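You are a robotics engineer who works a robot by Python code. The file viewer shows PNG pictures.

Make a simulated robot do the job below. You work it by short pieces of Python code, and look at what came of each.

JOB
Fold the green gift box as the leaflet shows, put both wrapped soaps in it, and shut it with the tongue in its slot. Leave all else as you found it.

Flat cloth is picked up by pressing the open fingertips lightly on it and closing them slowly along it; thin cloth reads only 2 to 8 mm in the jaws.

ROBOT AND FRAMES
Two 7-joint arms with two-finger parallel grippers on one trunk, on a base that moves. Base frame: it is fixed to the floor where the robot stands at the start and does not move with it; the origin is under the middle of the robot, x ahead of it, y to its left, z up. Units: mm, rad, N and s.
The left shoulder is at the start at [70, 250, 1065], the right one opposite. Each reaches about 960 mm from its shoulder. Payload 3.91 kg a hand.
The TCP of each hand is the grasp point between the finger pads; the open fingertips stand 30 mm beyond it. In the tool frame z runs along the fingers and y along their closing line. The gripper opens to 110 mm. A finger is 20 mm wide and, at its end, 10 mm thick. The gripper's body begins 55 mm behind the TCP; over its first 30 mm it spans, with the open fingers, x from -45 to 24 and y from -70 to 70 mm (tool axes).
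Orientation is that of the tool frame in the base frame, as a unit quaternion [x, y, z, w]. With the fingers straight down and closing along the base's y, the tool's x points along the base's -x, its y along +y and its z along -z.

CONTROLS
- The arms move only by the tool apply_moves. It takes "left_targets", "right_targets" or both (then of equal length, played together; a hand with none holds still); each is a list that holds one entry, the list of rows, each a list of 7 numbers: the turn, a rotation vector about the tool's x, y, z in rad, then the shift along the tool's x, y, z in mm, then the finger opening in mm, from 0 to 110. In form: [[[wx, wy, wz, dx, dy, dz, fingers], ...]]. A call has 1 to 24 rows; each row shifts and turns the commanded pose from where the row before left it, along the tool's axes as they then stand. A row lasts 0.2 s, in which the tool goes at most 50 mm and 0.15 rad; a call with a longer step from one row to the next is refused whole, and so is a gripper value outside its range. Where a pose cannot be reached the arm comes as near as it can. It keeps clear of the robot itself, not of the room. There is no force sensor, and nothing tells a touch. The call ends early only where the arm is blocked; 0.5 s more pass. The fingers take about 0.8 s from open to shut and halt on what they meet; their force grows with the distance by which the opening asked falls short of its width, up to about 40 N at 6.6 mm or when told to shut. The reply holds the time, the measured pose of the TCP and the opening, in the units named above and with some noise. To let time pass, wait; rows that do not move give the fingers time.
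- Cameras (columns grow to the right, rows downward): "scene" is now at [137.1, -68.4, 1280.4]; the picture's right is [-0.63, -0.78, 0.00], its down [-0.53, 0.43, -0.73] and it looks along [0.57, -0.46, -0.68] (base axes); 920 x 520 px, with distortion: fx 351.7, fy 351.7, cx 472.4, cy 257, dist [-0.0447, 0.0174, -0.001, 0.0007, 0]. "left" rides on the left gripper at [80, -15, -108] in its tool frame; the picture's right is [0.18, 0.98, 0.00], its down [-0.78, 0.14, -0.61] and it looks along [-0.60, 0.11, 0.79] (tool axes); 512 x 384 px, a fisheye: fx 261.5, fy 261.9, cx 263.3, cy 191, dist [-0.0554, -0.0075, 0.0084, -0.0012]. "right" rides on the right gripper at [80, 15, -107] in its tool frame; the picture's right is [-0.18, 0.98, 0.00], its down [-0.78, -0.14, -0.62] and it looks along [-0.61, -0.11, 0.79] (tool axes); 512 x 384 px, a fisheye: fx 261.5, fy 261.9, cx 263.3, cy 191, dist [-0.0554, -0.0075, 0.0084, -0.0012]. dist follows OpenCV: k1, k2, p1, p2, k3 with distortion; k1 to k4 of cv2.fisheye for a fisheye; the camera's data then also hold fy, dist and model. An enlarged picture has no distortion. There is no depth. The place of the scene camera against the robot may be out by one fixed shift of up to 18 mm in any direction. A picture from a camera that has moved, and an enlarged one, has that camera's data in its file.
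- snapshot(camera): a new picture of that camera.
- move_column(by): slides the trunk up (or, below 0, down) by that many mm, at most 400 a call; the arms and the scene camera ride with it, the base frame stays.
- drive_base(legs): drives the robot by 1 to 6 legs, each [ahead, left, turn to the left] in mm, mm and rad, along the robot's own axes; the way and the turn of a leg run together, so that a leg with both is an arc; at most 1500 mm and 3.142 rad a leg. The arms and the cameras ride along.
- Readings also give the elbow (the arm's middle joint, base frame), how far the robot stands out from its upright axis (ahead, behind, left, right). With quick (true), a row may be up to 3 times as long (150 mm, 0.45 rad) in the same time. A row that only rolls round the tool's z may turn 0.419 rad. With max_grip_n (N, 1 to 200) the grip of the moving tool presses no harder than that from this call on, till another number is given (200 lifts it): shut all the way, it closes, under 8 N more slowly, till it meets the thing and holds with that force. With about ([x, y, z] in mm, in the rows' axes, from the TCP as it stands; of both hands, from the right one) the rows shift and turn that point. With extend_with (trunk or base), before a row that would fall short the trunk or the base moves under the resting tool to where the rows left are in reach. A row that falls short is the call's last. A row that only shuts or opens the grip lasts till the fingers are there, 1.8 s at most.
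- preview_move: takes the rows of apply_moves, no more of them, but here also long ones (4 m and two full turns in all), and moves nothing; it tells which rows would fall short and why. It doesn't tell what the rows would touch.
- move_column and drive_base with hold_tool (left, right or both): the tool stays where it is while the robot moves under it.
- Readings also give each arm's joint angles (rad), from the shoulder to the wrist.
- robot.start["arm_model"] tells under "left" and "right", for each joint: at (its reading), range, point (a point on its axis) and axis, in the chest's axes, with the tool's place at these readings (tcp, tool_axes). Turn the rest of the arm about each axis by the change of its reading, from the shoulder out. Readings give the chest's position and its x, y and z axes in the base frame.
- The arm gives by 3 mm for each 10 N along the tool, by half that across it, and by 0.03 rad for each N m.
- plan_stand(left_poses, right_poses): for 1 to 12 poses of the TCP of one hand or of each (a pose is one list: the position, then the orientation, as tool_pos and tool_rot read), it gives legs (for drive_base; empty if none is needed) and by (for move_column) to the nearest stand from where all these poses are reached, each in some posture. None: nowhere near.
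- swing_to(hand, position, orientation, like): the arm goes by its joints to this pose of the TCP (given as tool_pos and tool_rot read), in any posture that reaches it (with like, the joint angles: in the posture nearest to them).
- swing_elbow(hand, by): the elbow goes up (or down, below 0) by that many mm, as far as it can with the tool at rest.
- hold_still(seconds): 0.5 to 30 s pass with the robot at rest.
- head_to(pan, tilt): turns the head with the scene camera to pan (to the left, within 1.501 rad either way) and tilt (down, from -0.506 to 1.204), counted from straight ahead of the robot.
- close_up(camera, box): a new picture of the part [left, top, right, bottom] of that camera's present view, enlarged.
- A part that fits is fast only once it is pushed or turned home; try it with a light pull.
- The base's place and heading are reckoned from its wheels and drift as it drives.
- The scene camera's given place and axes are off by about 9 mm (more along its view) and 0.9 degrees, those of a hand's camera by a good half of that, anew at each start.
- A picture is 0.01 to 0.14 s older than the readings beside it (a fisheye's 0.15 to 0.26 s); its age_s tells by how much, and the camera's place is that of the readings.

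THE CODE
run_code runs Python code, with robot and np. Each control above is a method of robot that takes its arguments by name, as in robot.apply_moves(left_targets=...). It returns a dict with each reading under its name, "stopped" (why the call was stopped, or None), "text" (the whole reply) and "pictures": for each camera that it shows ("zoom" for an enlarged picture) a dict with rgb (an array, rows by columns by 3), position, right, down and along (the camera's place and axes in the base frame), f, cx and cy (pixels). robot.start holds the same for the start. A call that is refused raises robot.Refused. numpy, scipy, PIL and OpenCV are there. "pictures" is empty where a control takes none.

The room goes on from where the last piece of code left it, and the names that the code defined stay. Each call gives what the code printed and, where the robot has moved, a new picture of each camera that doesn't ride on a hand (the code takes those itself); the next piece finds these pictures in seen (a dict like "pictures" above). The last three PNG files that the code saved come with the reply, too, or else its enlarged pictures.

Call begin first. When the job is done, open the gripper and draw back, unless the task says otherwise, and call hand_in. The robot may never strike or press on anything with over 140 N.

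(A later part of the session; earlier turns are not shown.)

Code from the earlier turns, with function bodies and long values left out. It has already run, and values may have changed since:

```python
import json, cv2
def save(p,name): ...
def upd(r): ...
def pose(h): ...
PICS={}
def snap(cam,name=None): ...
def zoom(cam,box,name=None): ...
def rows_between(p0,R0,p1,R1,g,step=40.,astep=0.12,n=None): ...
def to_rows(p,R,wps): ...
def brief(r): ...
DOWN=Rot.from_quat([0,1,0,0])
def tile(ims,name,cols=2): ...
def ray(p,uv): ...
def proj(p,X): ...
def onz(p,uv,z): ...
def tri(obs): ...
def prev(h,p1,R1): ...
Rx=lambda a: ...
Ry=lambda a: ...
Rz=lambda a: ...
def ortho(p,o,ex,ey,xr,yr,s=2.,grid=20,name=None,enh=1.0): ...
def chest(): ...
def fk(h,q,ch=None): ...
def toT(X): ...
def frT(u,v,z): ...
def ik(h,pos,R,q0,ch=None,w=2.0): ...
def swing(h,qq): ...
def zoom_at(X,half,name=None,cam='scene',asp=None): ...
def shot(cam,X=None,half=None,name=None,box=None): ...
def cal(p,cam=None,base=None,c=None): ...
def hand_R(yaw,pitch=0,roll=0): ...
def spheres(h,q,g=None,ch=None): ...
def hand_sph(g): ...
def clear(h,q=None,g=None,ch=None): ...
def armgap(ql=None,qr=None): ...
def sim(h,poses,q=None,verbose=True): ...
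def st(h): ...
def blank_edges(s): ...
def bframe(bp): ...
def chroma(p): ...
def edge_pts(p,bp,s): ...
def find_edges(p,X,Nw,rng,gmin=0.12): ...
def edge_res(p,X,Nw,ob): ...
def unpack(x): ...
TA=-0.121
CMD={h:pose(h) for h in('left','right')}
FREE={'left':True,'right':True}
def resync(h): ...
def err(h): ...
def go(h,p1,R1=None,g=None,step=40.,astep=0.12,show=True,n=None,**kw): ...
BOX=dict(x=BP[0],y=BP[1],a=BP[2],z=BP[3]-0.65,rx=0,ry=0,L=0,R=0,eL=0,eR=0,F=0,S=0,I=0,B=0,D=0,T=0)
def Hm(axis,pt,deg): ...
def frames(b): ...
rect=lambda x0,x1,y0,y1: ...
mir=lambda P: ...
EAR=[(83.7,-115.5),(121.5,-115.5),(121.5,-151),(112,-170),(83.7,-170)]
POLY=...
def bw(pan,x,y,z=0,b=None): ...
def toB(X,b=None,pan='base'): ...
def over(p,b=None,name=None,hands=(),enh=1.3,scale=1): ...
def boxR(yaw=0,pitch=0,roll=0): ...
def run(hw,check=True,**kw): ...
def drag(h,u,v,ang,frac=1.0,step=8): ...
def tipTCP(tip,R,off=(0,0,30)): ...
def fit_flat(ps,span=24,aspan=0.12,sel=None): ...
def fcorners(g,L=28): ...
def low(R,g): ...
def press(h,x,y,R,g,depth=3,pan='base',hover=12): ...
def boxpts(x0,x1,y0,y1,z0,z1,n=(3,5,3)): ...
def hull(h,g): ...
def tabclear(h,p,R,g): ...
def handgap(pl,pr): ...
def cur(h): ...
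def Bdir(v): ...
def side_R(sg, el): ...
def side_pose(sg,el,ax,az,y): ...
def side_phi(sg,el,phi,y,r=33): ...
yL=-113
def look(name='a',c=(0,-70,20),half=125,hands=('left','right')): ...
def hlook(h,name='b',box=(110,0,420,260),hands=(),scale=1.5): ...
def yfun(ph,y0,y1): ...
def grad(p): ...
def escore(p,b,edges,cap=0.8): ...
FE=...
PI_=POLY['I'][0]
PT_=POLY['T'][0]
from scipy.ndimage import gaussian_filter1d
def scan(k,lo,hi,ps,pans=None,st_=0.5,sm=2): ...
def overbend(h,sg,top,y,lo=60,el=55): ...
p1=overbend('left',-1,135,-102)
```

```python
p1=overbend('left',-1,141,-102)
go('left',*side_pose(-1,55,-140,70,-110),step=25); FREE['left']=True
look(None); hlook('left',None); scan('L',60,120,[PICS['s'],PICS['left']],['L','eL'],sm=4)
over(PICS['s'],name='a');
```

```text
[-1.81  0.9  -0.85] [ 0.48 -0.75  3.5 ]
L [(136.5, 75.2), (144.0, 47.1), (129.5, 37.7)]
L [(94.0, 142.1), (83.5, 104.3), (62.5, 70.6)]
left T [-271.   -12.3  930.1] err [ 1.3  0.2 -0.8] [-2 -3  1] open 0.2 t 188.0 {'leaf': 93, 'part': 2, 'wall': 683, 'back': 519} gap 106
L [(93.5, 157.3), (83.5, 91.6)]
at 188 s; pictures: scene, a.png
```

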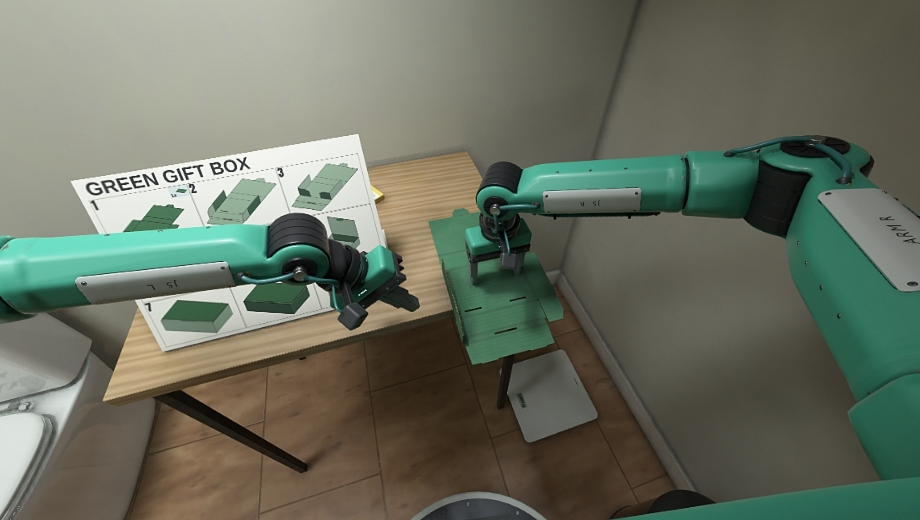

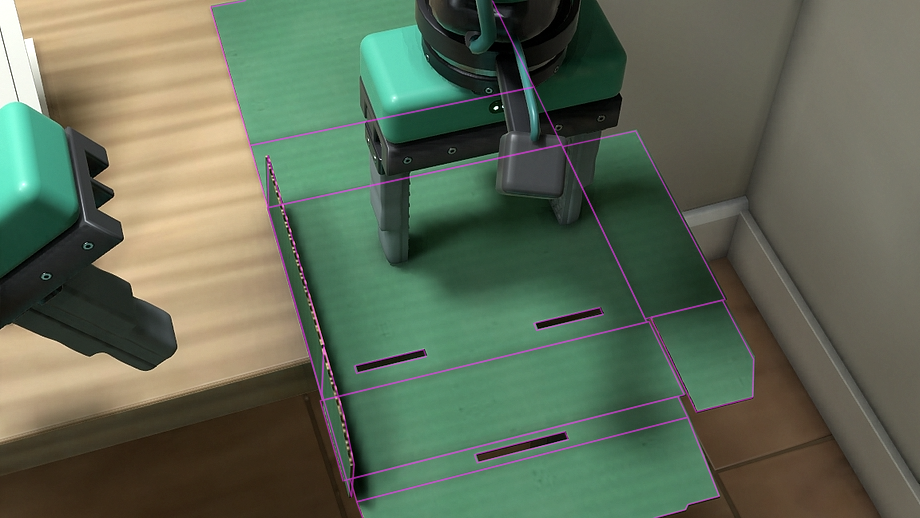

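```python
def release(h,up=60):
    go(h,CMD[h][0]+[0,0,8],step=4,show=False); FREE[h]=True
    go(h,CMD[h][0]+[0,0,up-8],step=25)
release('right',80)
yR=-107
for nm,w in [('in',side_pose(1,55,150,-19,yR)),('under',side_pose(1,55,114,-19,yR))]+[(ph,side_phi(1,55,ph,yR if ph<45 else -100)) for ph in(0,40,90,140)]:
    print(nm,'table',tabclear('right',*w).round(1))
sim('right',[side_pose(1,55,150,90,yR)[:2],side_pose(1,55,150,-19,yR)[:2],side_phi(1,55,140,-100)[:2]]); st('right')
```

```text
right T [-85.5  49.4 949.4] err [-0.8  0.6  0.3] [ 1 -3  4] open 79.7 t 190.0 {'leaf': 148, 'part': 2, 'wall': 165, 'back': 461} gap 110
in table 44.7
under table 12.2
0 table 12.1
40 table 19.4
90 table 22.3
140 table 10.9
right [ 68.35 -21.96 950.88] {'leaf': 188, 'wall': 36, 'back': 478, 'gap': 143} ikerr 0.0 q [ 1.32  1.08 -1.52  1.78 -1.16  1.15 -2.76]
right [ 68.35 -21.96 841.88] {'leaf': 298, 'wall': 41, 'back': 530, 'gap': 251} ikerr 0.0 q [ 1.16  1.01 -1.57  1.67 -1.2   1.   -2.89]
right [-25.39 -11.52 882.59] {'leaf': 211, 'wall': 57, 'back': 519, 'gap': 158} ikerr 0.0 q [ 1.24  0.9  -1.59  1.79 -1.31  0.97 -2.6 ]
right q [1.548, 0.515, -1.721, 1.716, -1.62, 1.41, -2.101] elbowT [ 213. -171. 1202.] tcpT [-85.5  49.4 949.4] {'leaf': 148, 'part': 2, 'wall': 165, 'back': 461} gap 110
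at 190 s; pictures: scene
```

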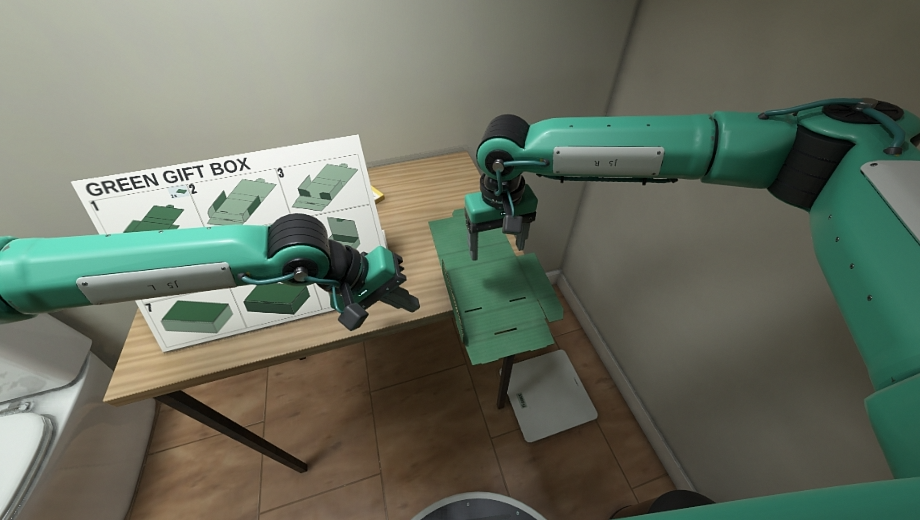

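```python
w=side_pose(1,55,100,100,yR)
go('right',*w); st('right')
r=upd(robot.swing_elbow(hand='right',by=-90)); st('right'); print(err('right'))
sim('right',[side_pose(1,55,150,90,yR)[:2],side_pose(1,55,150,-19,yR)[:2],side_phi(1,55,140,-100)[:2]]);
```

```text
right T [ 19.5 -21.  960.9] err [ 1.  -0.7  0. ] [-2 -2 -2] open 0.0 t 191.7 {'leaf': 298, 'part': 2, 'wall': 43, 'back': 531} gap 234
right q [1.321, 1.019, -1.492, 1.862, -1.222, 1.119, -2.602] elbowT [ 333. -331. 1156.] tcpT [ 19.5 -21.  960.9] {'leaf': 298, 'part': 2, 'wall': 43, 'back': 531} gap 234
right q [0.948, 0.949, -1.007, 1.861, -1.4, 1.339, -2.543] elbowT [ 314. -344. 1076.] tcpT [ 19.4 -20.7 960.6] {'leaf': 297, 'part': 2, 'wall': 61, 'back': 530} gap 234
(array([ 0.84, -0.45, -0.28]), array([ 0.,  0., -0.]))
right [ 68.35 -21.96 950.88] {'leaf': 341, 'wall': 51, 'back': 530, 'gap': 283} ikerr 0.0 q [ 0.92  1.01 -0.99  1.78 -1.35  1.36 -2.68]
right [ 68.35 -21.96 841.88] {'leaf': 330, 'wall': 57, 'back': 530, 'gap': 285} ikerr 0.0 q [ 0.78  0.95 -1.05  1.66 -1.43  1.22 -2.82]
right [-25.39 -11.52 882.59] {'leaf': 238, 'wall': 75, 'back': 519, 'gap': 195} ikerr 0.0 q [ 0.86  0.84 -1.08  1.79 -1.53  1.23 -2.56]
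at 193 s; pictures: scene
```

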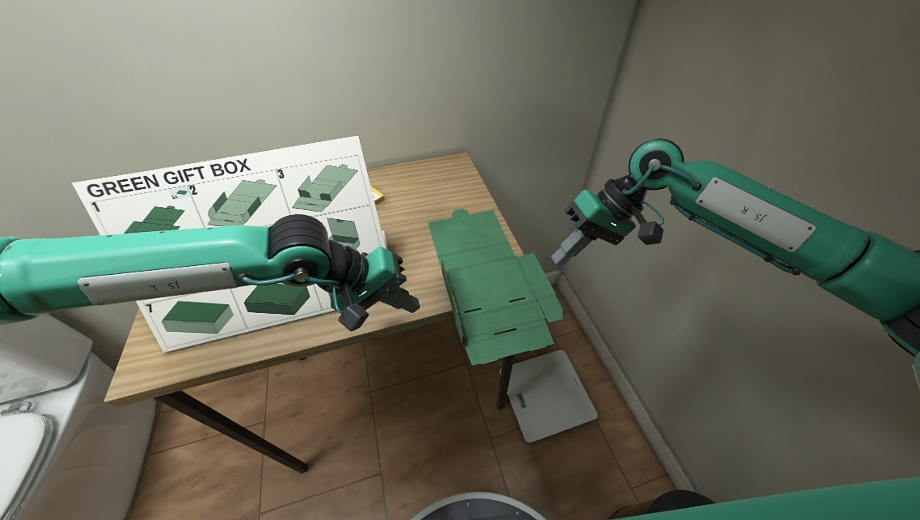

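```python
notL=lambda P:P[:,0]>-82
look(None); fit_flat([PICS['s']],span=3,aspan=0.02,sel=notL)
go('right',*side_pose(1,55,140,70,yR))
go('right',*side_pose(1,55,140,-19,yR),step=25)
go('left',bw('base',-18,-42,110),boxR(),70)
press('left',-18,-42,boxR(),70)
go('right',*side_pose(1,55,114,-19,yR),step=8)
look(); hlook('right',hands=['right']);
```

```text
fit shift [ 0.73 -0.09  0.  ] n [68] med 0.19 -> T [-102.4   91.3  842. ] ang -0.035
right T [ 59.7 -21.2 932.2] err [0.5 0.2 1.2] [ 2  0 -5] open 0.0 t 194.6 {'leaf': 328, 'part': 2, 'wall': 55, 'back': 531} gap 272
right T [ 58.5 -21.1 840.2] err [-0.6  0.4 -1.5] [ 2  0 -5] open 0.0 t 195.9 {'leaf': 320, 'part': 2, 'wall': 68, 'back': 532} gap 281
left T [-120.7   50.   953.5] err [1.  0.1 1.3] [ 0  0 -2] open 69.9 t 197.6 {'leaf': 120, 'part': 2, 'wall': 492, 'back': 461} gap 121
left T [-120.8   48.7  871.7] err [ 1.  -1.3  2.6] [ 0 -2 -1] open 69.9 t 200.6 {'leaf': 104, 'part': 2, 'wall': 494, 'back': 460} gap 108
right T [ 33.8 -20.7 842.2] err [ 0.5 -0.2  0.3] [ 2  0 -5] open 0.0 t 201.8 {'leaf': 295, 'part': 2, 'wall': 74, 'back': 532} gap 85
at 202 s; pictures: scene, a.png, b.png
```

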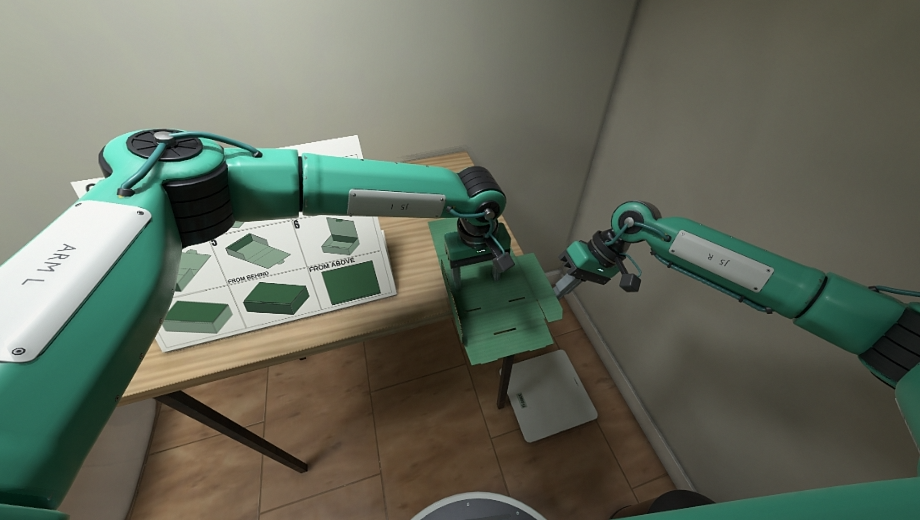

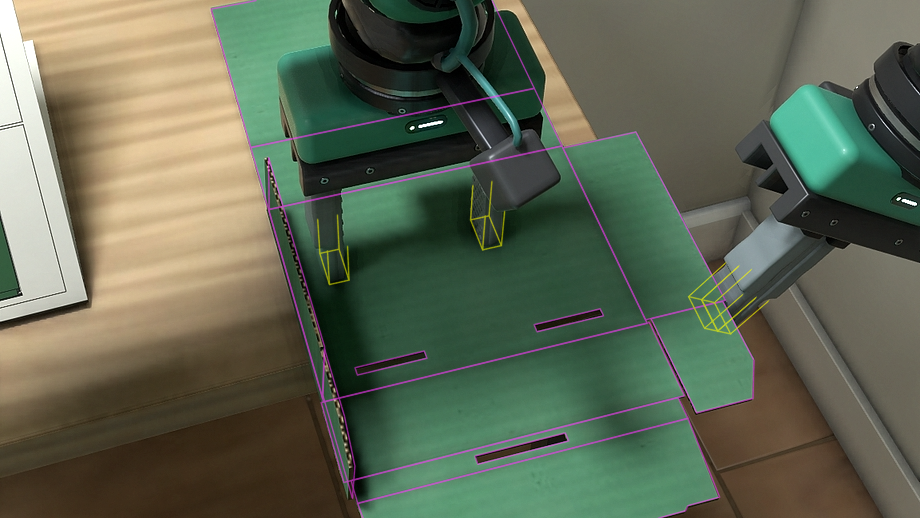

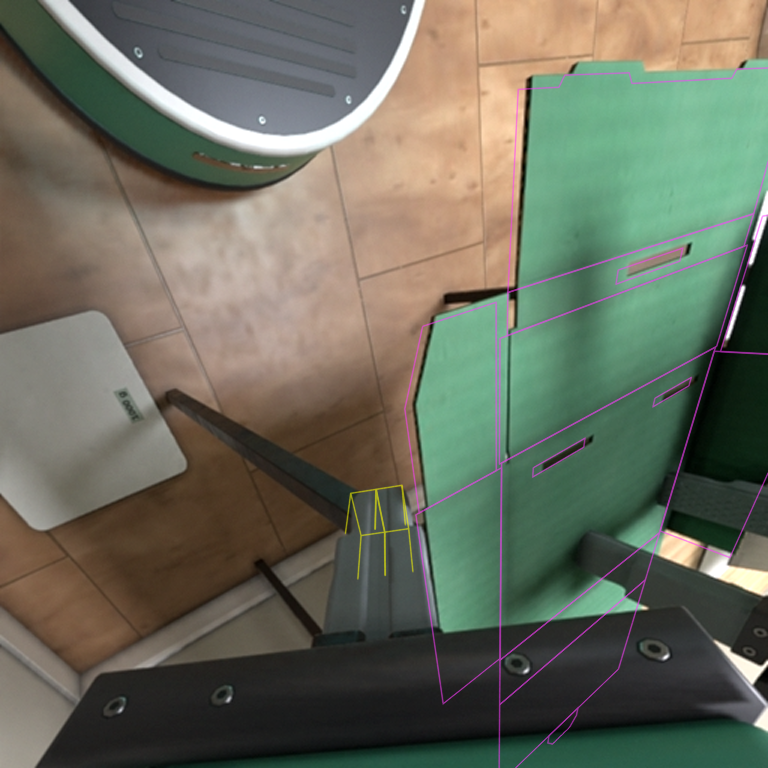

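```python
upd(robot.hold_still(seconds=1)); print(err('right'),err('left'))
hlook('right',hands=['right','left'])
p=shot('scene',bw('base',110,-107,0),50); over(p,name='a',hands=['right']);
```

```text
(array([0.2 , 0.  , 0.38]), array([0.  , 0.  , 0.01])) (array([ 0.99, -1.26,  2.6 ]), array([-0., -0., -0.]))
at 203 s; pictures: scene, b.png, a.png
```

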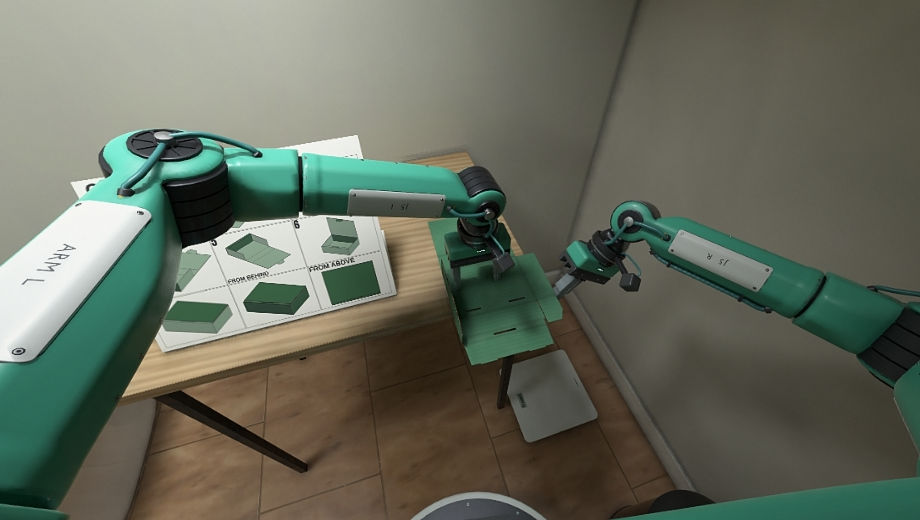

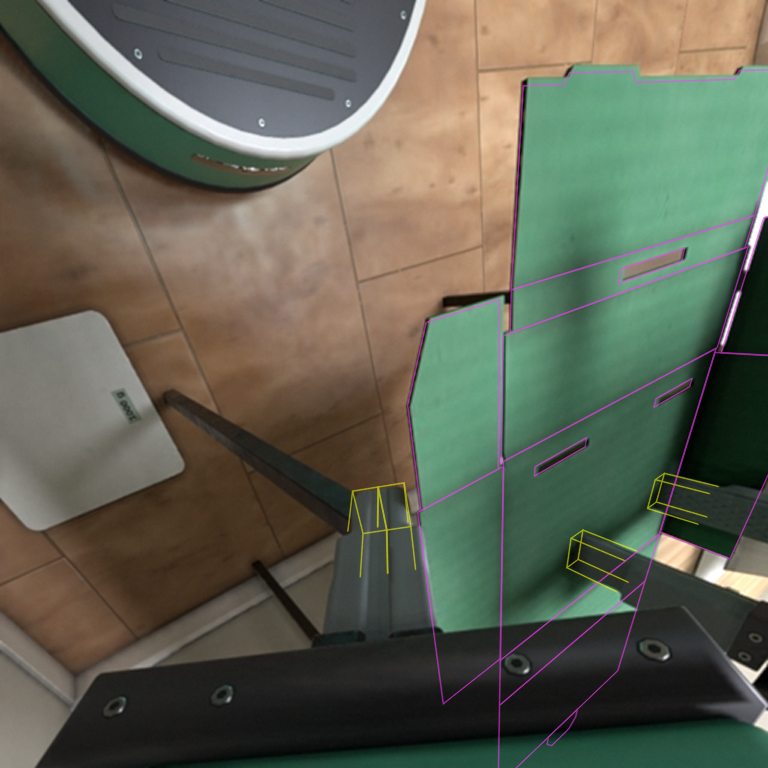

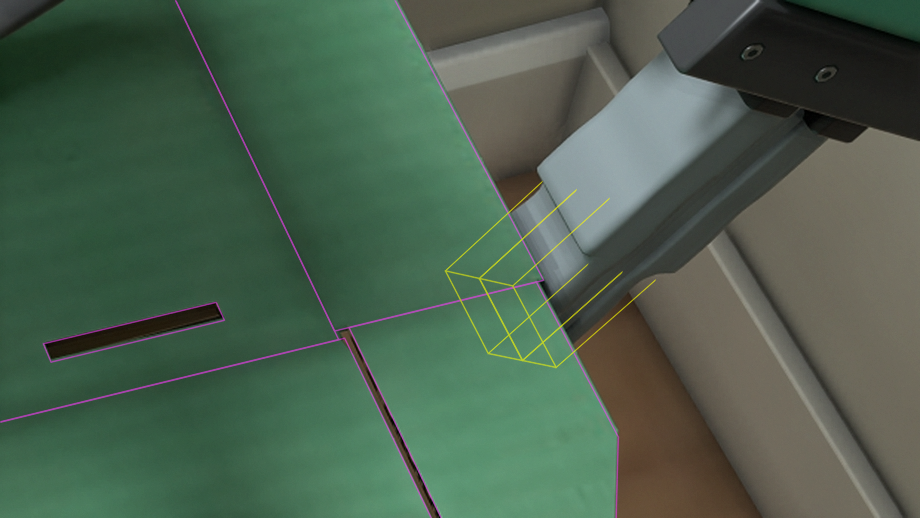

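```python
def wait(s=0.6): return upd(robot.hold_still(seconds=s))
FREE['right']=False
run({'right':[side_phi(1,55,ph,yfun(ph,yR,-100)) for ph in np.arange(0,61,5)]})
p1=overbend('right',1,136,-100)
go('right',*side_pose(1,55,140,70,-110),step=25); FREE['right']=True; wait()
look(None); hlook('right',None); scan('R',60,120,[PICS['s'],PICS['right']],['R','eR'],sm=4)
over(PICS['s'],name='a'); over(PICS['right'],name='b',scale=1.5);
```

```text
[1.05 0.76 3.  ] [-0.85 -0.67  0.23]
R [(133.5, 44.8), (125.5, 26.0), (140.5, 14.8)]
R [(87.5, 110.4), (113.0, 52.3), (65.5, 34.9)]
right T [ 58.  -24.8 930.7] err [-1.  -0.4 -0.2] [5 0 3] open 0.0 t 212.7 {'leaf': 328, 'part': 2, 'wall': 55, 'back': 536} gap 104
R [(87.5, 135.9), (113.0, 52.8)]
at 213 s; pictures: scene, a.png, b.png
```

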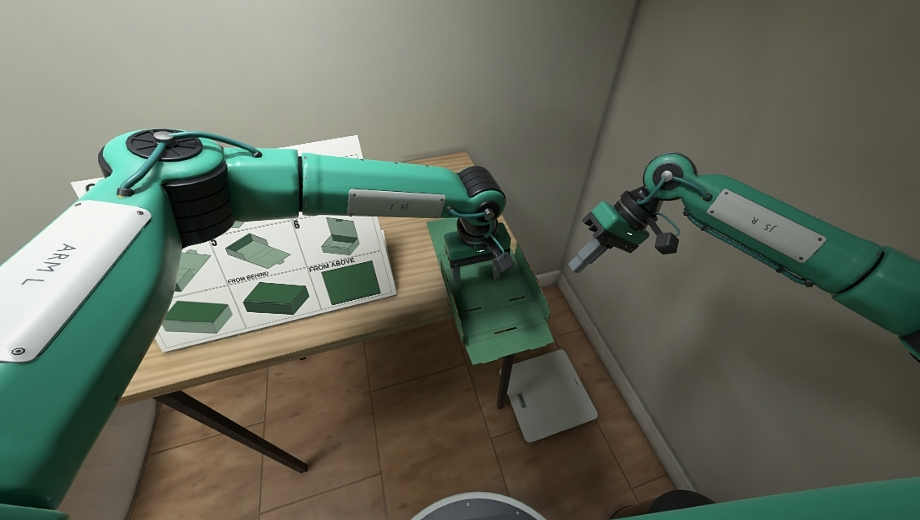

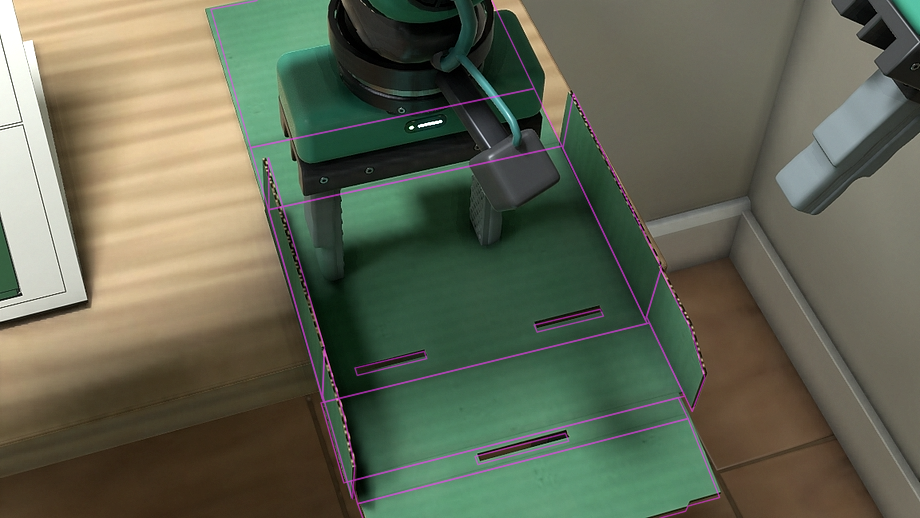

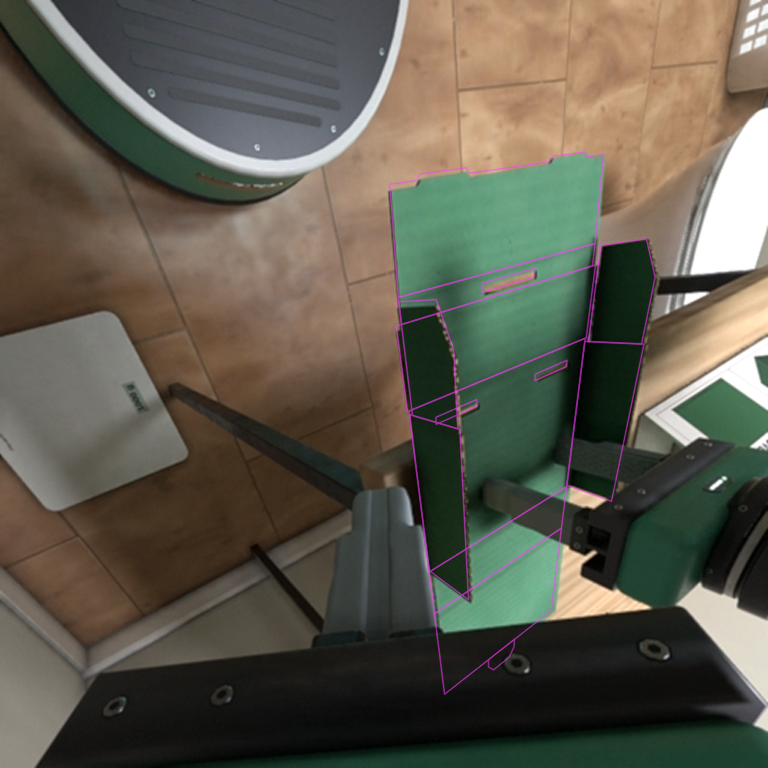

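```python
from matplotlib.path import Path as MPath
```

```text
Traceback (most recent call last):
  File "code47", line 2, in <module>
    from matplotlib.path import Path as MPath
ModuleNotFoundError: No module named 'matplotlib'
at 213 s; pictures: none, as the robot has not moved
```

```python
def inpoly(P,xy):
    P=np.array(P,float); x,y=xy[:,0],xy[:,1]; c=np.zeros(len(xy),bool)
    for i in range(len(P)):
        (x0,y0),(x1,y1)=P[i],P[(i+1)%len(P)]
        if y0!=y1: c^=((y0>y)!=(y1>y))&(x<(x1-x0)*(y-y0)/(y1-y0)+x0)
    return c
PPTS={}
for k,polys in POLY.items():
    P=np.array(polys[0],float); lo,hi=P.min(0),P.max(0)
    G=np.array([(x,y) for x in np.arange(lo[0]+1,hi[0],4) for y in np.arange(lo[1]+1,hi[1],4)]); G=G[inpoly(P,G)]
    Eg=np.concatenate([np.linspace(P[i],P[(i+1)%len(P)],max(2,int(np.linalg.norm(P[i]-P[(i+1)%len(P)])/2))) for i in range(len(P))])
    G=np.r_[G,Eg]; PPTS[k]=np.c_[G,np.zeros(len(G)),np.ones(len(G))]
def hboxes(h,g):
    cy=-15 if h=='left' else 15
    B={'body':(-24,24,-58,58,-112,-55),'box':(-46,-24,-20,20,-110,-60),'cam':(72,118,cy-20,cy+22,-142,-95),'neck':(-36,36,-36,36,-230,-112)}
    B['f+']=(-10,10,g/2,g/2+10,2,30);B['f-']=(-10,10,-g/2-10,-g/2,2,30);B['F+']=(-11,11,g/2,g/2+14.5,-55,2);B['F-']=(-11,11,-g/2-14.5,-g/2,-55,2)
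    return B
def sdf(X,b):
    lo=np.array(b[0::2]);hi=np.array(b[1::2]); d=np.maximum(lo-X,X-hi)
    return np.linalg.norm(np.maximum(d,0),axis=1)+np.minimum(d.max(1),0)
def boxclear(h,p,R,g,b=None,lim=12):
    F=frames(b or BOX); out=[]; HB=hboxes(h,g)
    for k in POLY:
        X=R.inv().apply((PPTS[k]@F[k].T)[:,:3]-p); d,n=min((sdf(X,bb).min()-0.65,n) for n,bb in HB.items())
        if d<lim: out.append(f'{k}:{n} {d:.1f}')
    return out
def fsurf(g,which=(1,-1)):
    P=[]
    for sg in which:
        for (w,t,z0,z1) in((10,10,2,30),(11,14.5,-55,2)):
            Q=boxpts(-w,w,sg*g/2,sg*(g/2+t),z0,z1,(11,6,int((z1-z0))+1)); m=(abs(Q[:,0])==w)|np.isclose(abs(Q[:,1]),g/2)|np.isclose(abs(Q[:,1]),g/2+t)|(Q[:,2]==z1); P.append(Q[m])
    return np.concatenate(P)
def touch(pan,b,R,xy,g=0.,side=-1,gap=0.,ref=(0,0,30),which=(1,-1),pans=None):
    """TCP such that tool point ref lies over panel point xy and the fingers just touch the panel's outer (side=-1) or inner (+1) face"""
    M=frames(b)[pan]; n=M[:3,2]*side; c=(M@[xy[0],xy[1],0,1])[:3]; p=c-R.apply(ref)
    X=p+R.apply(fsurf(g,which)); L=(X-M[:3,3])@M[:3,:3]
    m=np.zeros(len(L),bool)
    for q in (pans or [pan]): m|=inpoly(POLY[q][0],L[:,:2])
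    off=(0.65+gap-L[m,2]*side).max() if m.any() else 0
    return p+n*off,R,g
def B_(**k): b=dict(BOX); b.update(k); return b
def refine(ps,keys,pans,it=3,quiet=False):
    E=sum((FE[q] for q in pans),[]); stp=dict(x=.4,y=.4,z=.4,a=.003,rx=.3,ry=.3)
    f=lambda b:sum(escore(p,b,E)[0] for p in ps)
    b0=dict(BOX)
    for i in range(it):
        for k in keys:
            s=stp.get(k,0.6); D=np.arange(-7,8)*s; sc=[]
            def mod(d):
                b=dict(BOX); b[k]+=d
                if k=='a':
                    c0=bw('base',0,-80); c1=bw('base',0,-80,b=b); b['x']+=c0[0]-c1[0]; b['y']+=c0[1]-c1[1]
                return b
            sc=gaussian_filter1d([f(mod(d)) for d in D],1.5,mode='nearest'); BOX.update(mod(D[np.argmax(sc)]))
    if not quiet: print('refine',{k:round(float(BOX[k]-b0[k]),3) for k in keys},'T',toT(bw('base',0,0)).round(1),'ang',round(BOX['a']-TA,3),{k:round(float(BOX[k]),1) for k in 'L R eL eR F S I B D T'.split()})
fit_flat([PICS['s'],PICS['right']],span=3,aspan=0.02,sel=lambda P:abs(P[:,0])<82)
refine([PICS['s'],PICS['right']],['L','R'],['L','R','eL','eR'])
def ptR(az,el,roll=0):
    """tool pointing along box +y turned left by az, dipping by el; natural roll has the camera below / toward the robot"""
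    return Rz(BOX['a']+np.radians(az))*Ry(-np.radians(90-el))*DOWN*Rz(np.radians(roll))
def ear_pose(sg,th,R,r=38,hz=20):
    k='eR' if sg>0 else 'eL'; b=B_(**{k:th}); return touch(k,b,R,(sg*(80.8+hz),-115.5-r)),b
for az,el in((25,45),(35,50),(45,45)):
    R=ptR(az,el); print(az,el)
    for th in(0,45,90,135):
        w,b=ear_pose(1,th,R); print('  ',th,toB(w[0]+R.apply([0,0,30])).round(),boxclear('right',*w,b),'hands',handgap(cur('left'),w).round())
    sim('right',[ear_pose(1,0,R)[0][:2],ear_pose(1,135,R)[0][:2]])
```

```text
fit shift [-0.22  1.39  0.01] n [47, 34] med 0.17 -> T [-103.4   92.7  842. ] ang -0.022
refine {'L': -1.2, 'R': 0.0} T [-103.4   92.7  842. ] ang -0.022 {'L': 92.3, 'R': 87.5, 'eL': 0.0, 'eR': 0.0, 'F': 0.0, 'S': 0.0, 'I': 0.0, 'B': 0.0, 'D': 0.0, 'T': 0.0}
25 45
   0 [  95. -154.   19.] ['eR:f+ 0.6'] hands 76.0
   45 [  63. -150.   21.] ['eR:f+ 0.7'] hands 49.0
   90 [  44. -127.   22.] ['eR:f- 0.6'] hands 23.0
   135 [ 46. -97.  22.] ['R:F- 10.0', 'eR:f- 0.2'] hands 15.0
right [ -3.61 -82.27 882.67] {'leaf': 287, 'wall': 43, 'back': 557, 'gap': 89} ikerr 0.0 q [ 0.5   1.09 -1.02  2.3  -2.62  0.85 -2.5 ]
right [-50.83 -25.   884.78] {'leaf': 221, 'wall': 68, 'back': 556, 'gap': 31} ikerr 0.0 q [ 0.61  0.88 -1.05  2.19 -2.61  0.99 -2.53]
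35 50
   0 [  95. -154.   19.] ['eR:f+ 1.0'] hands 79.0
   45 [  62. -150.   21.] ['eR:f+ 1.3'] hands 46.0
   90 [  44. -128.   22.] ['eR:f- 0.8'] hands 25.0
   135 [ 47. -97.  22.] ['R:F- 4.8', 'eR:f- 0.5'] hands 15.0
right [ -0.94 -78.9  884.41] {'leaf': 288, 'wall': 43, 'back': 554, 'gap': 93} ikerr 0.0 q [ 0.61  1.11 -1.05  2.25 -2.33  0.85 -2.8 ]
right [-48.22 -21.19 886.53] {'leaf': 222, 'wall': 62, 'back': 554, 'gap': 34} ikerr 0.0 q [ 0.7   0.89 -1.08  2.13 -2.35  0.98 -2.78]
45 45
   0 [  95. -154.   19.] ['eR:f+ 0.9'] hands 91.0
   45 [  60. -148.   21.] ['eR:f- 0.4'] hands 57.0
   90 [  44. -128.   22.] ['eR:f- 0.9'] hands 36.0
   135 [ 44. -99.  22.] ['R:F- 1.4', 'eR:F- 0.1'] hands 31.0
right [  2.54 -78.18 882.67] {'leaf': 289, 'wall': 26, 'back': 551, 'gap': 103} ikerr 0.1 q [ 0.97  1.2  -1.49  2.19 -2.16  0.53 -2.98]
right [-46.52 -22.64 884.86] {'leaf': 222, 'wall': 38, 'back': 555, 'gap': 37} ikerr 0.0 q [ 1.    1.   -1.46  2.09 -2.2   0.63 -2.89]
at 213 s; pictures: none, as the robot has not moved
```

```python
press('left',-20,-30,boxR(-0.45),60)
RE=ptR(30,50)
w,b=ear_pose(1,135,RE); print(handgap(cur('left'),w),boxclear('left',*cur('left')))
w0,_=ear_pose(1,0,RE)
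go('right',w0[0]+Bdir([15,0,70]),RE); st('right')
go('right',w0[0]+Bdir([10,0,0]),RE,step=20); FREE['right']=False
run({'right':[ear_pose(1,th,RE)[0] for th in np.arange(0,91,6)]}); wait(); st('right')
BOX['eR']=90
look(); hlook('right',hands=['right']);
```

```text
left T [-124.6   61.4  872. ] err [-0.6 -1.7  2.9] [-1 -3  0] open 60.1 t 216.2 {'leaf': 96, 'part': 2, 'wall': 500, 'back': 451} gap 107
40.442193382117466 ['base:f- -3.6', 'B:f+ 4.4']
right T [ 11.9 -79.6 954.9] err [-0.5  0.4  0.4] [2 0 2] open 0.0 t 218.3 {'leaf': 314, 'part': 2, 'wall': 30, 'back': 616} gap 105
right q [0.752, 1.18, -1.033, 2.36, -2.239, 0.965, -2.663] elbowT [ 345. -438. 1096.] tcpT [ 11.9 -79.6 954.9] {'leaf': 314, 'part': 2, 'wall': 30, 'back': 616} gap 105
right T [  7.3 -79.7 884.9] err [-0.2  0.3  0.4] [3 0 0] open 0.0 t 220.0 {'leaf': 296, 'part': 2, 'wall': 41, 'back': 616} gap 120
right q [0.672, 0.927, -1.112, 2.25, -2.496, 1.028, -2.583] elbowT [ 302. -381. 1020.] tcpT [-53.5 -52.4 886.4] {'leaf': 230, 'part': 2, 'wall': 75, 'back': 590} gap 69
at 224 s; pictures: scene, a.png, b.png
```

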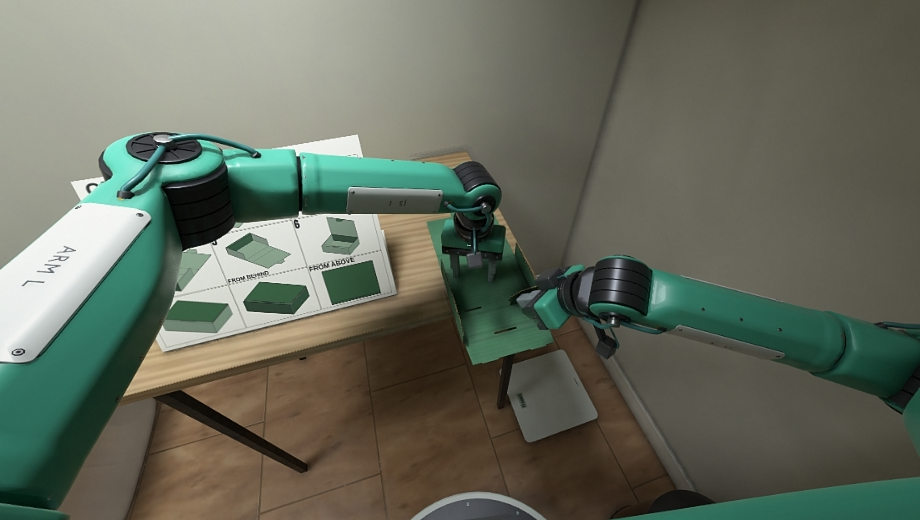

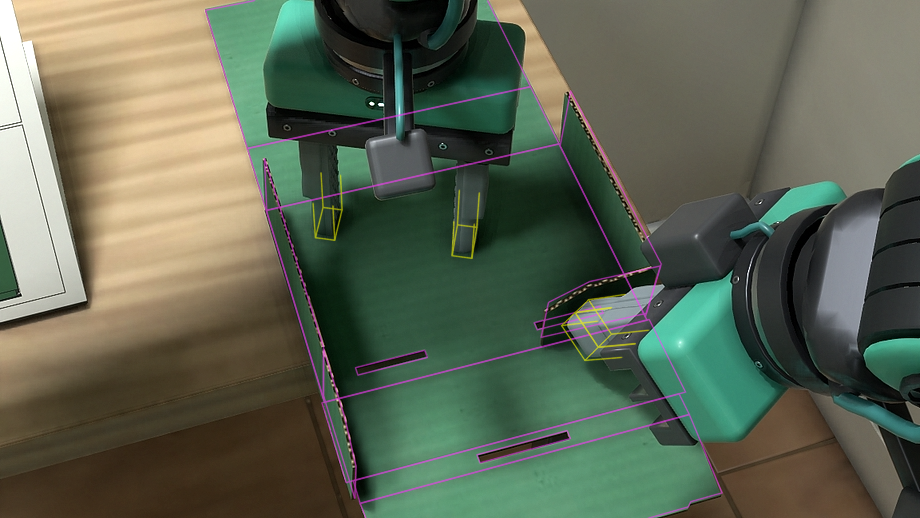

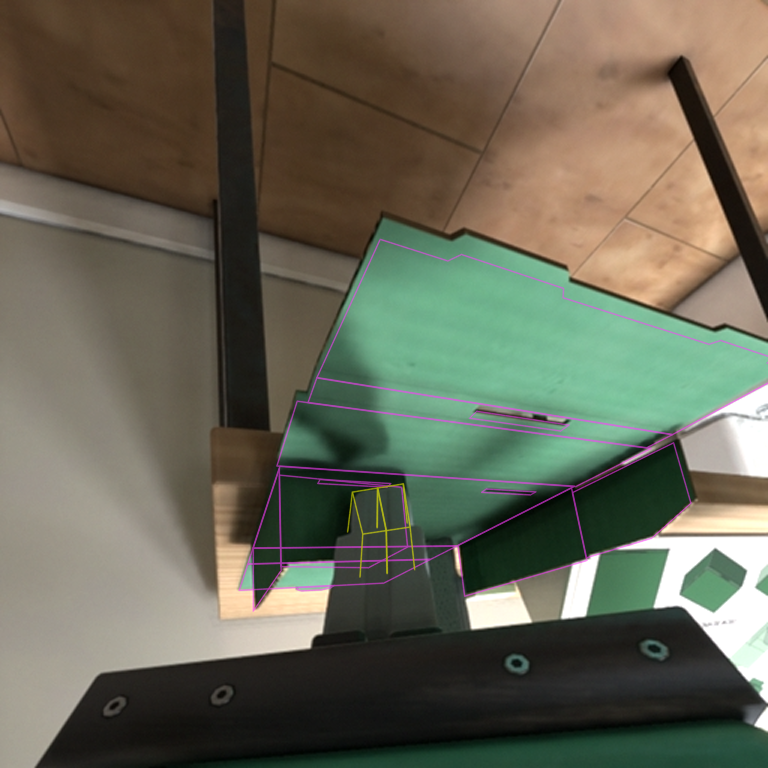

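```python
R0_=BOX['R']
refine([PICS['s'],PICS['right']],['R','eR','F'],['R','eR','I']); BOX['R']=R0_
run({'right':[ear_pose(1,th,RE,hz=np.interp(th,[90,105],[20,24]))[0] for th in np.r_[np.arange(93,133,4),133]]}); wait()
p1=shot('scene',bw('base',0,-70,20),125); BOX['eR']=132; refine([p1],['R','eR'],['R','eR']); over(p1,name='b'); BOX['R']=R0_
print(err('right'))
run({'right':[ear_pose(1,th,RE,hz=np.interp(th,[90,105],[20,24]))[0] for th in np.arange(127,54,-8)]}); FREE['right']=True
go('right',CMD['right'][0]+Bdir([20,-10,70]),step=25); wait()
look(None); hlook('right',None); scan('eR',60,120,[PICS['s'],PICS['right']],sm=4); refine([PICS['s'],PICS['right']],['R','eR','F'],['R','eR','I'])
over(PICS['s'],name='a');
```

```text
refine {'R': 3.0, 'eR': -3.6, 'F': -3.6} T [-103.4   92.7  842. ] ang -0.022 {'L': 92.3, 'R': 90.5, 'eL': 0.0, 'eR': 86.4, 'F': -3.6, 'S': 0.0, 'I': 0.0, 'B': 0.0, 'D': 0.0, 'T': 0.0}
refine {'R': 0.6, 'eR': -1.2} T [-103.4   92.7  842. ] ang -0.022 {'L': 92.3, 'R': 88.1, 'eL': 0.0, 'eR': 130.8, 'F': -3.6, 'S': 0.0, 'I': 0.0, 'B': 0.0, 'D': 0.0, 'T': 0.0}
(array([-0.27,  0.47, -0.68]), array([0., 0., 0.]))
right T [-22.1 -80.7 957. ] err [-0.4  0.   0.8] [3 2 2] open 0.0 t 230.9 {'leaf': 285, 'part': 2, 'wall': 44, 'back': 617} gap 88
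eR [(89.5, 60.6)]
refine {'R': -3.6, 'eR': -1.2, 'F': 0.6} T [-103.4   92.7  842. ] ang -0.022 {'L': 92.3, 'R': 83.9, 'eL': 0.0, 'eR': 88.3, 'F': -3.0, 'S': 0.0, 'I': 0.0, 'B': 0.0, 'D': 0.0, 'T': 0.0}
at 231 s; pictures: scene, b.png, a.png
```

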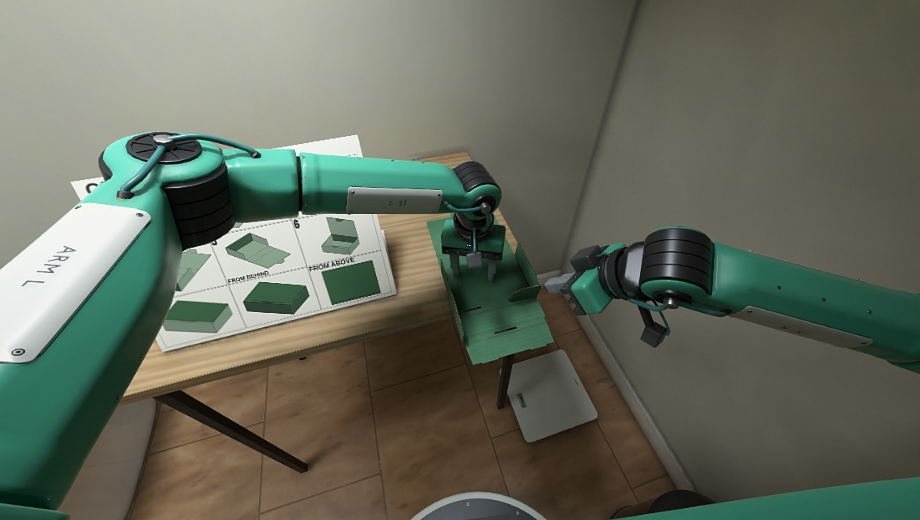

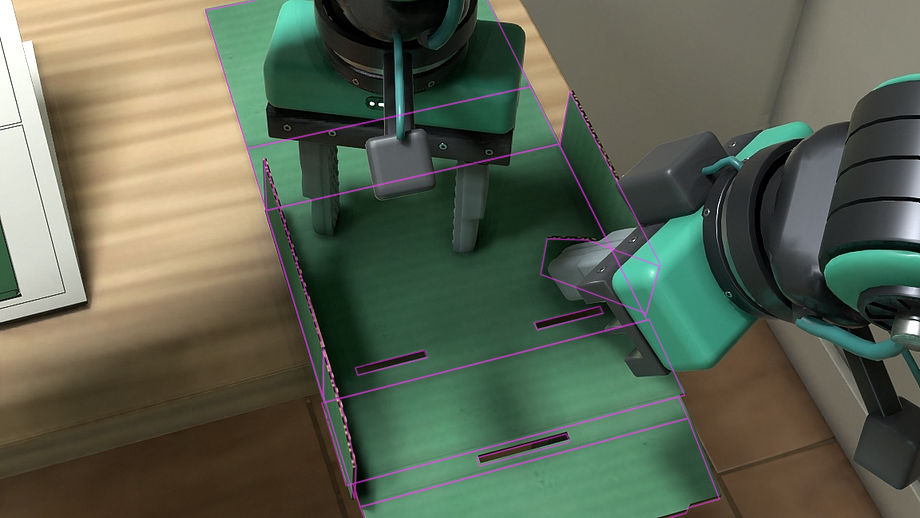

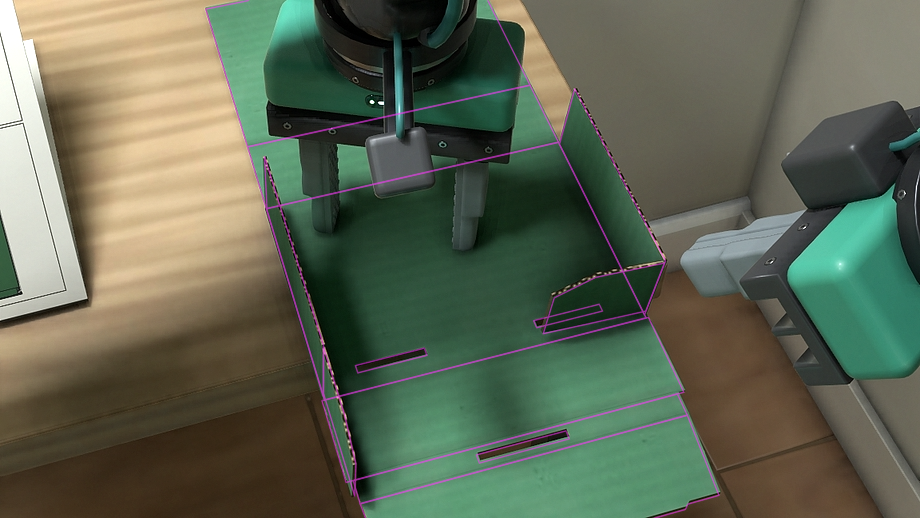

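```python
release('left',90)
LE=ptR(-30,50)
w0,_=ear_pose(-1,0,LE)
go('left',w0[0]+Bdir([-25,0,80]),LE,0); st('left')
go('right',bw('base',15,-30,125),boxR(0.35),60); st('right')
press('right',15,-30,boxR(0.35),60)
wait(); look(None); fit_flat([PICS['s']],span=3,aspan=0.02,sel=lambda P:(abs(P[:,0])<82)&(P[:,1]>-120)); refine([PICS['s']],['L','R','eR','eL'],['L','R','eL','eR'])
for th in(0,45,90,135):
    w,b=ear_pose(-1,th,LE); print('  ',th,toB(w[0]+LE.apply([0,0,30])).round(),boxclear('left',*w,b),'hands',handgap(w,cur('right')).round(),tabclear('left',*w).round())
sim('left',[ear_pose(-1,0,LE)[0][:2],ear_pose(-1,135,LE)[0][:2]])
over(PICS['s'],name='a');
```

```text
left T [-123.5   61.4  959.7] err [ 0.5 -1.6  0.5] [ 1 -3 -1] open 60.2 t 233.4 {'leaf': 116, 'part': 2, 'wall': 500, 'back': 450} gap 107
left T [-234.8  -75.8  964.1] err [-0.1 -1.  -1.3] [ 1 -2  2] open 0.1 t 235.1 {'leaf': 160, 'part': 2, 'wall': 635, 'back': 488} gap 133
left q [1.665, 0.41, -2.014, 2.4, -2.534, 1.379, -1.279] elbowT [-590.    9. 1238.] tcpT [-234.8  -75.8  964.1] {'leaf': 160, 'part': 2, 'wall': 635, 'back': 488} gap 133
right T [-88.   63.3 965. ] err [ 0.9  0.8 -1.8] [-2  2  0] open 60.0 t 237.4 {'leaf': 158, 'part': 2, 'wall': 185, 'back': 447} gap 130
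right q [1.232, 0.456, -1.255, 1.663, -1.868, 1.754, -2.539] elbowT [ 191. -174. 1096.] tcpT [-88.   63.3 965. ] {'leaf': 158, 'part': 2, 'wall': 185, 'back': 447} gap 130
right T [-88.8  61.5 870.3] err [ 0.3 -0.9  1.2] [-1  0  2] open 59.8 t 240.4 {'leaf': 136, 'part': 2, 'wall': 191, 'back': 448} gap 108
fit shift [-0.04  0.07  0.  ] n [19] med 0.06 -> T [-103.4   92.8  842. ] ang -0.022
refine {'L': 0.6, 'R': 0.6, 'eR': 0.6, 'eL': -1.8} T [-103.4   92.8  842. ] ang -0.022 {'L': 92.9, 'R': 84.5, 'eL': -1.8, 'eR': 88.9, 'F': -3.0, 'S': 0.0, 'I': 0.0, 'B': 0.0, 'D': 0.0, 'T': 0.0}
   0 [ -93. -154.   21.] ['eL:f- 0.5'] hands 103.0 55.0
   45 [ -60. -150.   19.] ['eL:f- 0.3'] hands 78.0 51.0
   90 [ -42. -128.   18.] ['eL:f+ 1.0', 'F:f+ 11.7'] hands 52.0 34.0
   135 [-44. -97.  18.] ['base:f- 11.1', 'L:F+ 5.7', 'eL:f+ 0.3'] hands 39.0 13.0
left [-209.32  -75.17  885.64] {'leaf': 135, 'wall': 608, 'back': 483, 'gap': 103} ikerr 0.0 q [ 1.5   0.31 -2.11  2.24 -2.7   1.35 -1.24]
left [-159.67  -20.21  883.19] {'leaf': 123, 'wall': 558, 'back': 482, 'gap': 38} ikerr 0.0 q [ 1.52  0.25 -2.06  2.04 -2.61  1.22 -1.33]
at 241 s; pictures: scene, a.png
```

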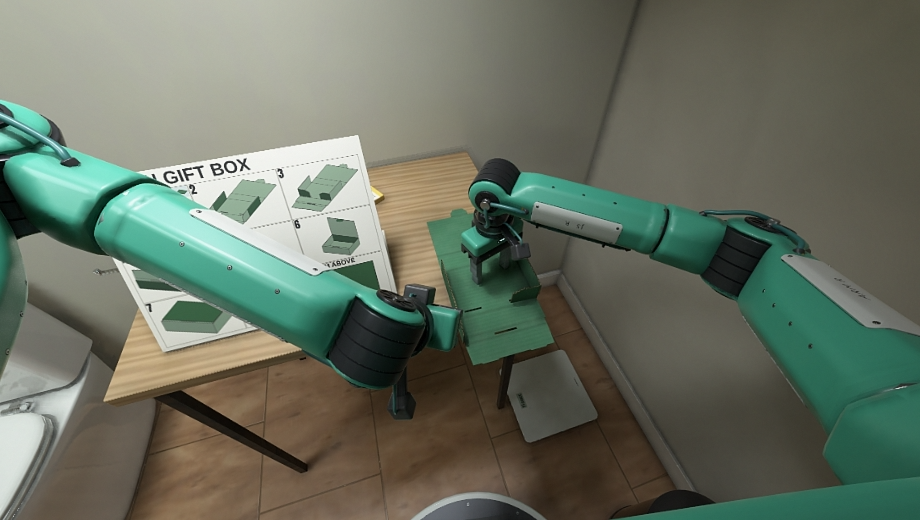

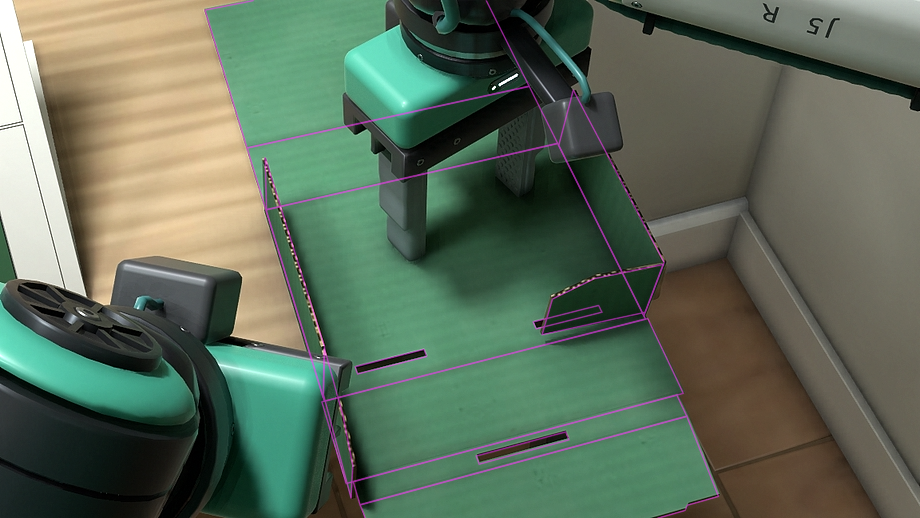

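```python
BOX['eL']=0; L0_=BOX['L']; BOX['L']=91
hz=lambda th:np.interp(th,[30,88],[17,26])
w0,_=ear_pose(-1,0,LE,hz=17)
go('left',w0[0]+Bdir([-10,0,0]),LE,step=20); st('left'); FREE['left']=False
run({'left':[ear_pose(-1,th,LE,hz=hz(th))[0] for th in np.arange(0,97,5)]}); wait(); print(err('left'))
BOX['eL']=93
look(); hlook('left'); 
refine([PICS['s'],PICS['left']],['L','eL','F'],['L','eL','I'])
```

```text
left T [-220.4  -75.4  882.2] err [-0.1 -0.4 -0. ] [-1 -1  3] open 0.1 t 242.4 {'leaf': 130, 'part': 2, 'wall': 621, 'back': 484} gap 120
left q [1.508, 0.337, -2.131, 2.269, -2.733, 1.351, -1.222] elbowT [-562.   11. 1176.] tcpT [-220.4  -75.4  882.2] {'leaf': 130, 'part': 2, 'wall': 621, 'back': 484} gap 120
(array([-0.68,  0.19,  0.26]), array([-0.,  0.,  0.]))
refine {'L': -0.6, 'eL': -3.6, 'F': 0.6} T [-103.4   92.8  842. ] ang -0.022 {'L': 90.4, 'R': 84.5, 'eL': 89.4, 'eR': 88.9, 'F': -2.4, 'S': 0.0, 'I': 0.0, 'B': 0.0, 'D': 0.0, 'T': 0.0}
at 247 s; pictures: scene, a.png, b.png
```

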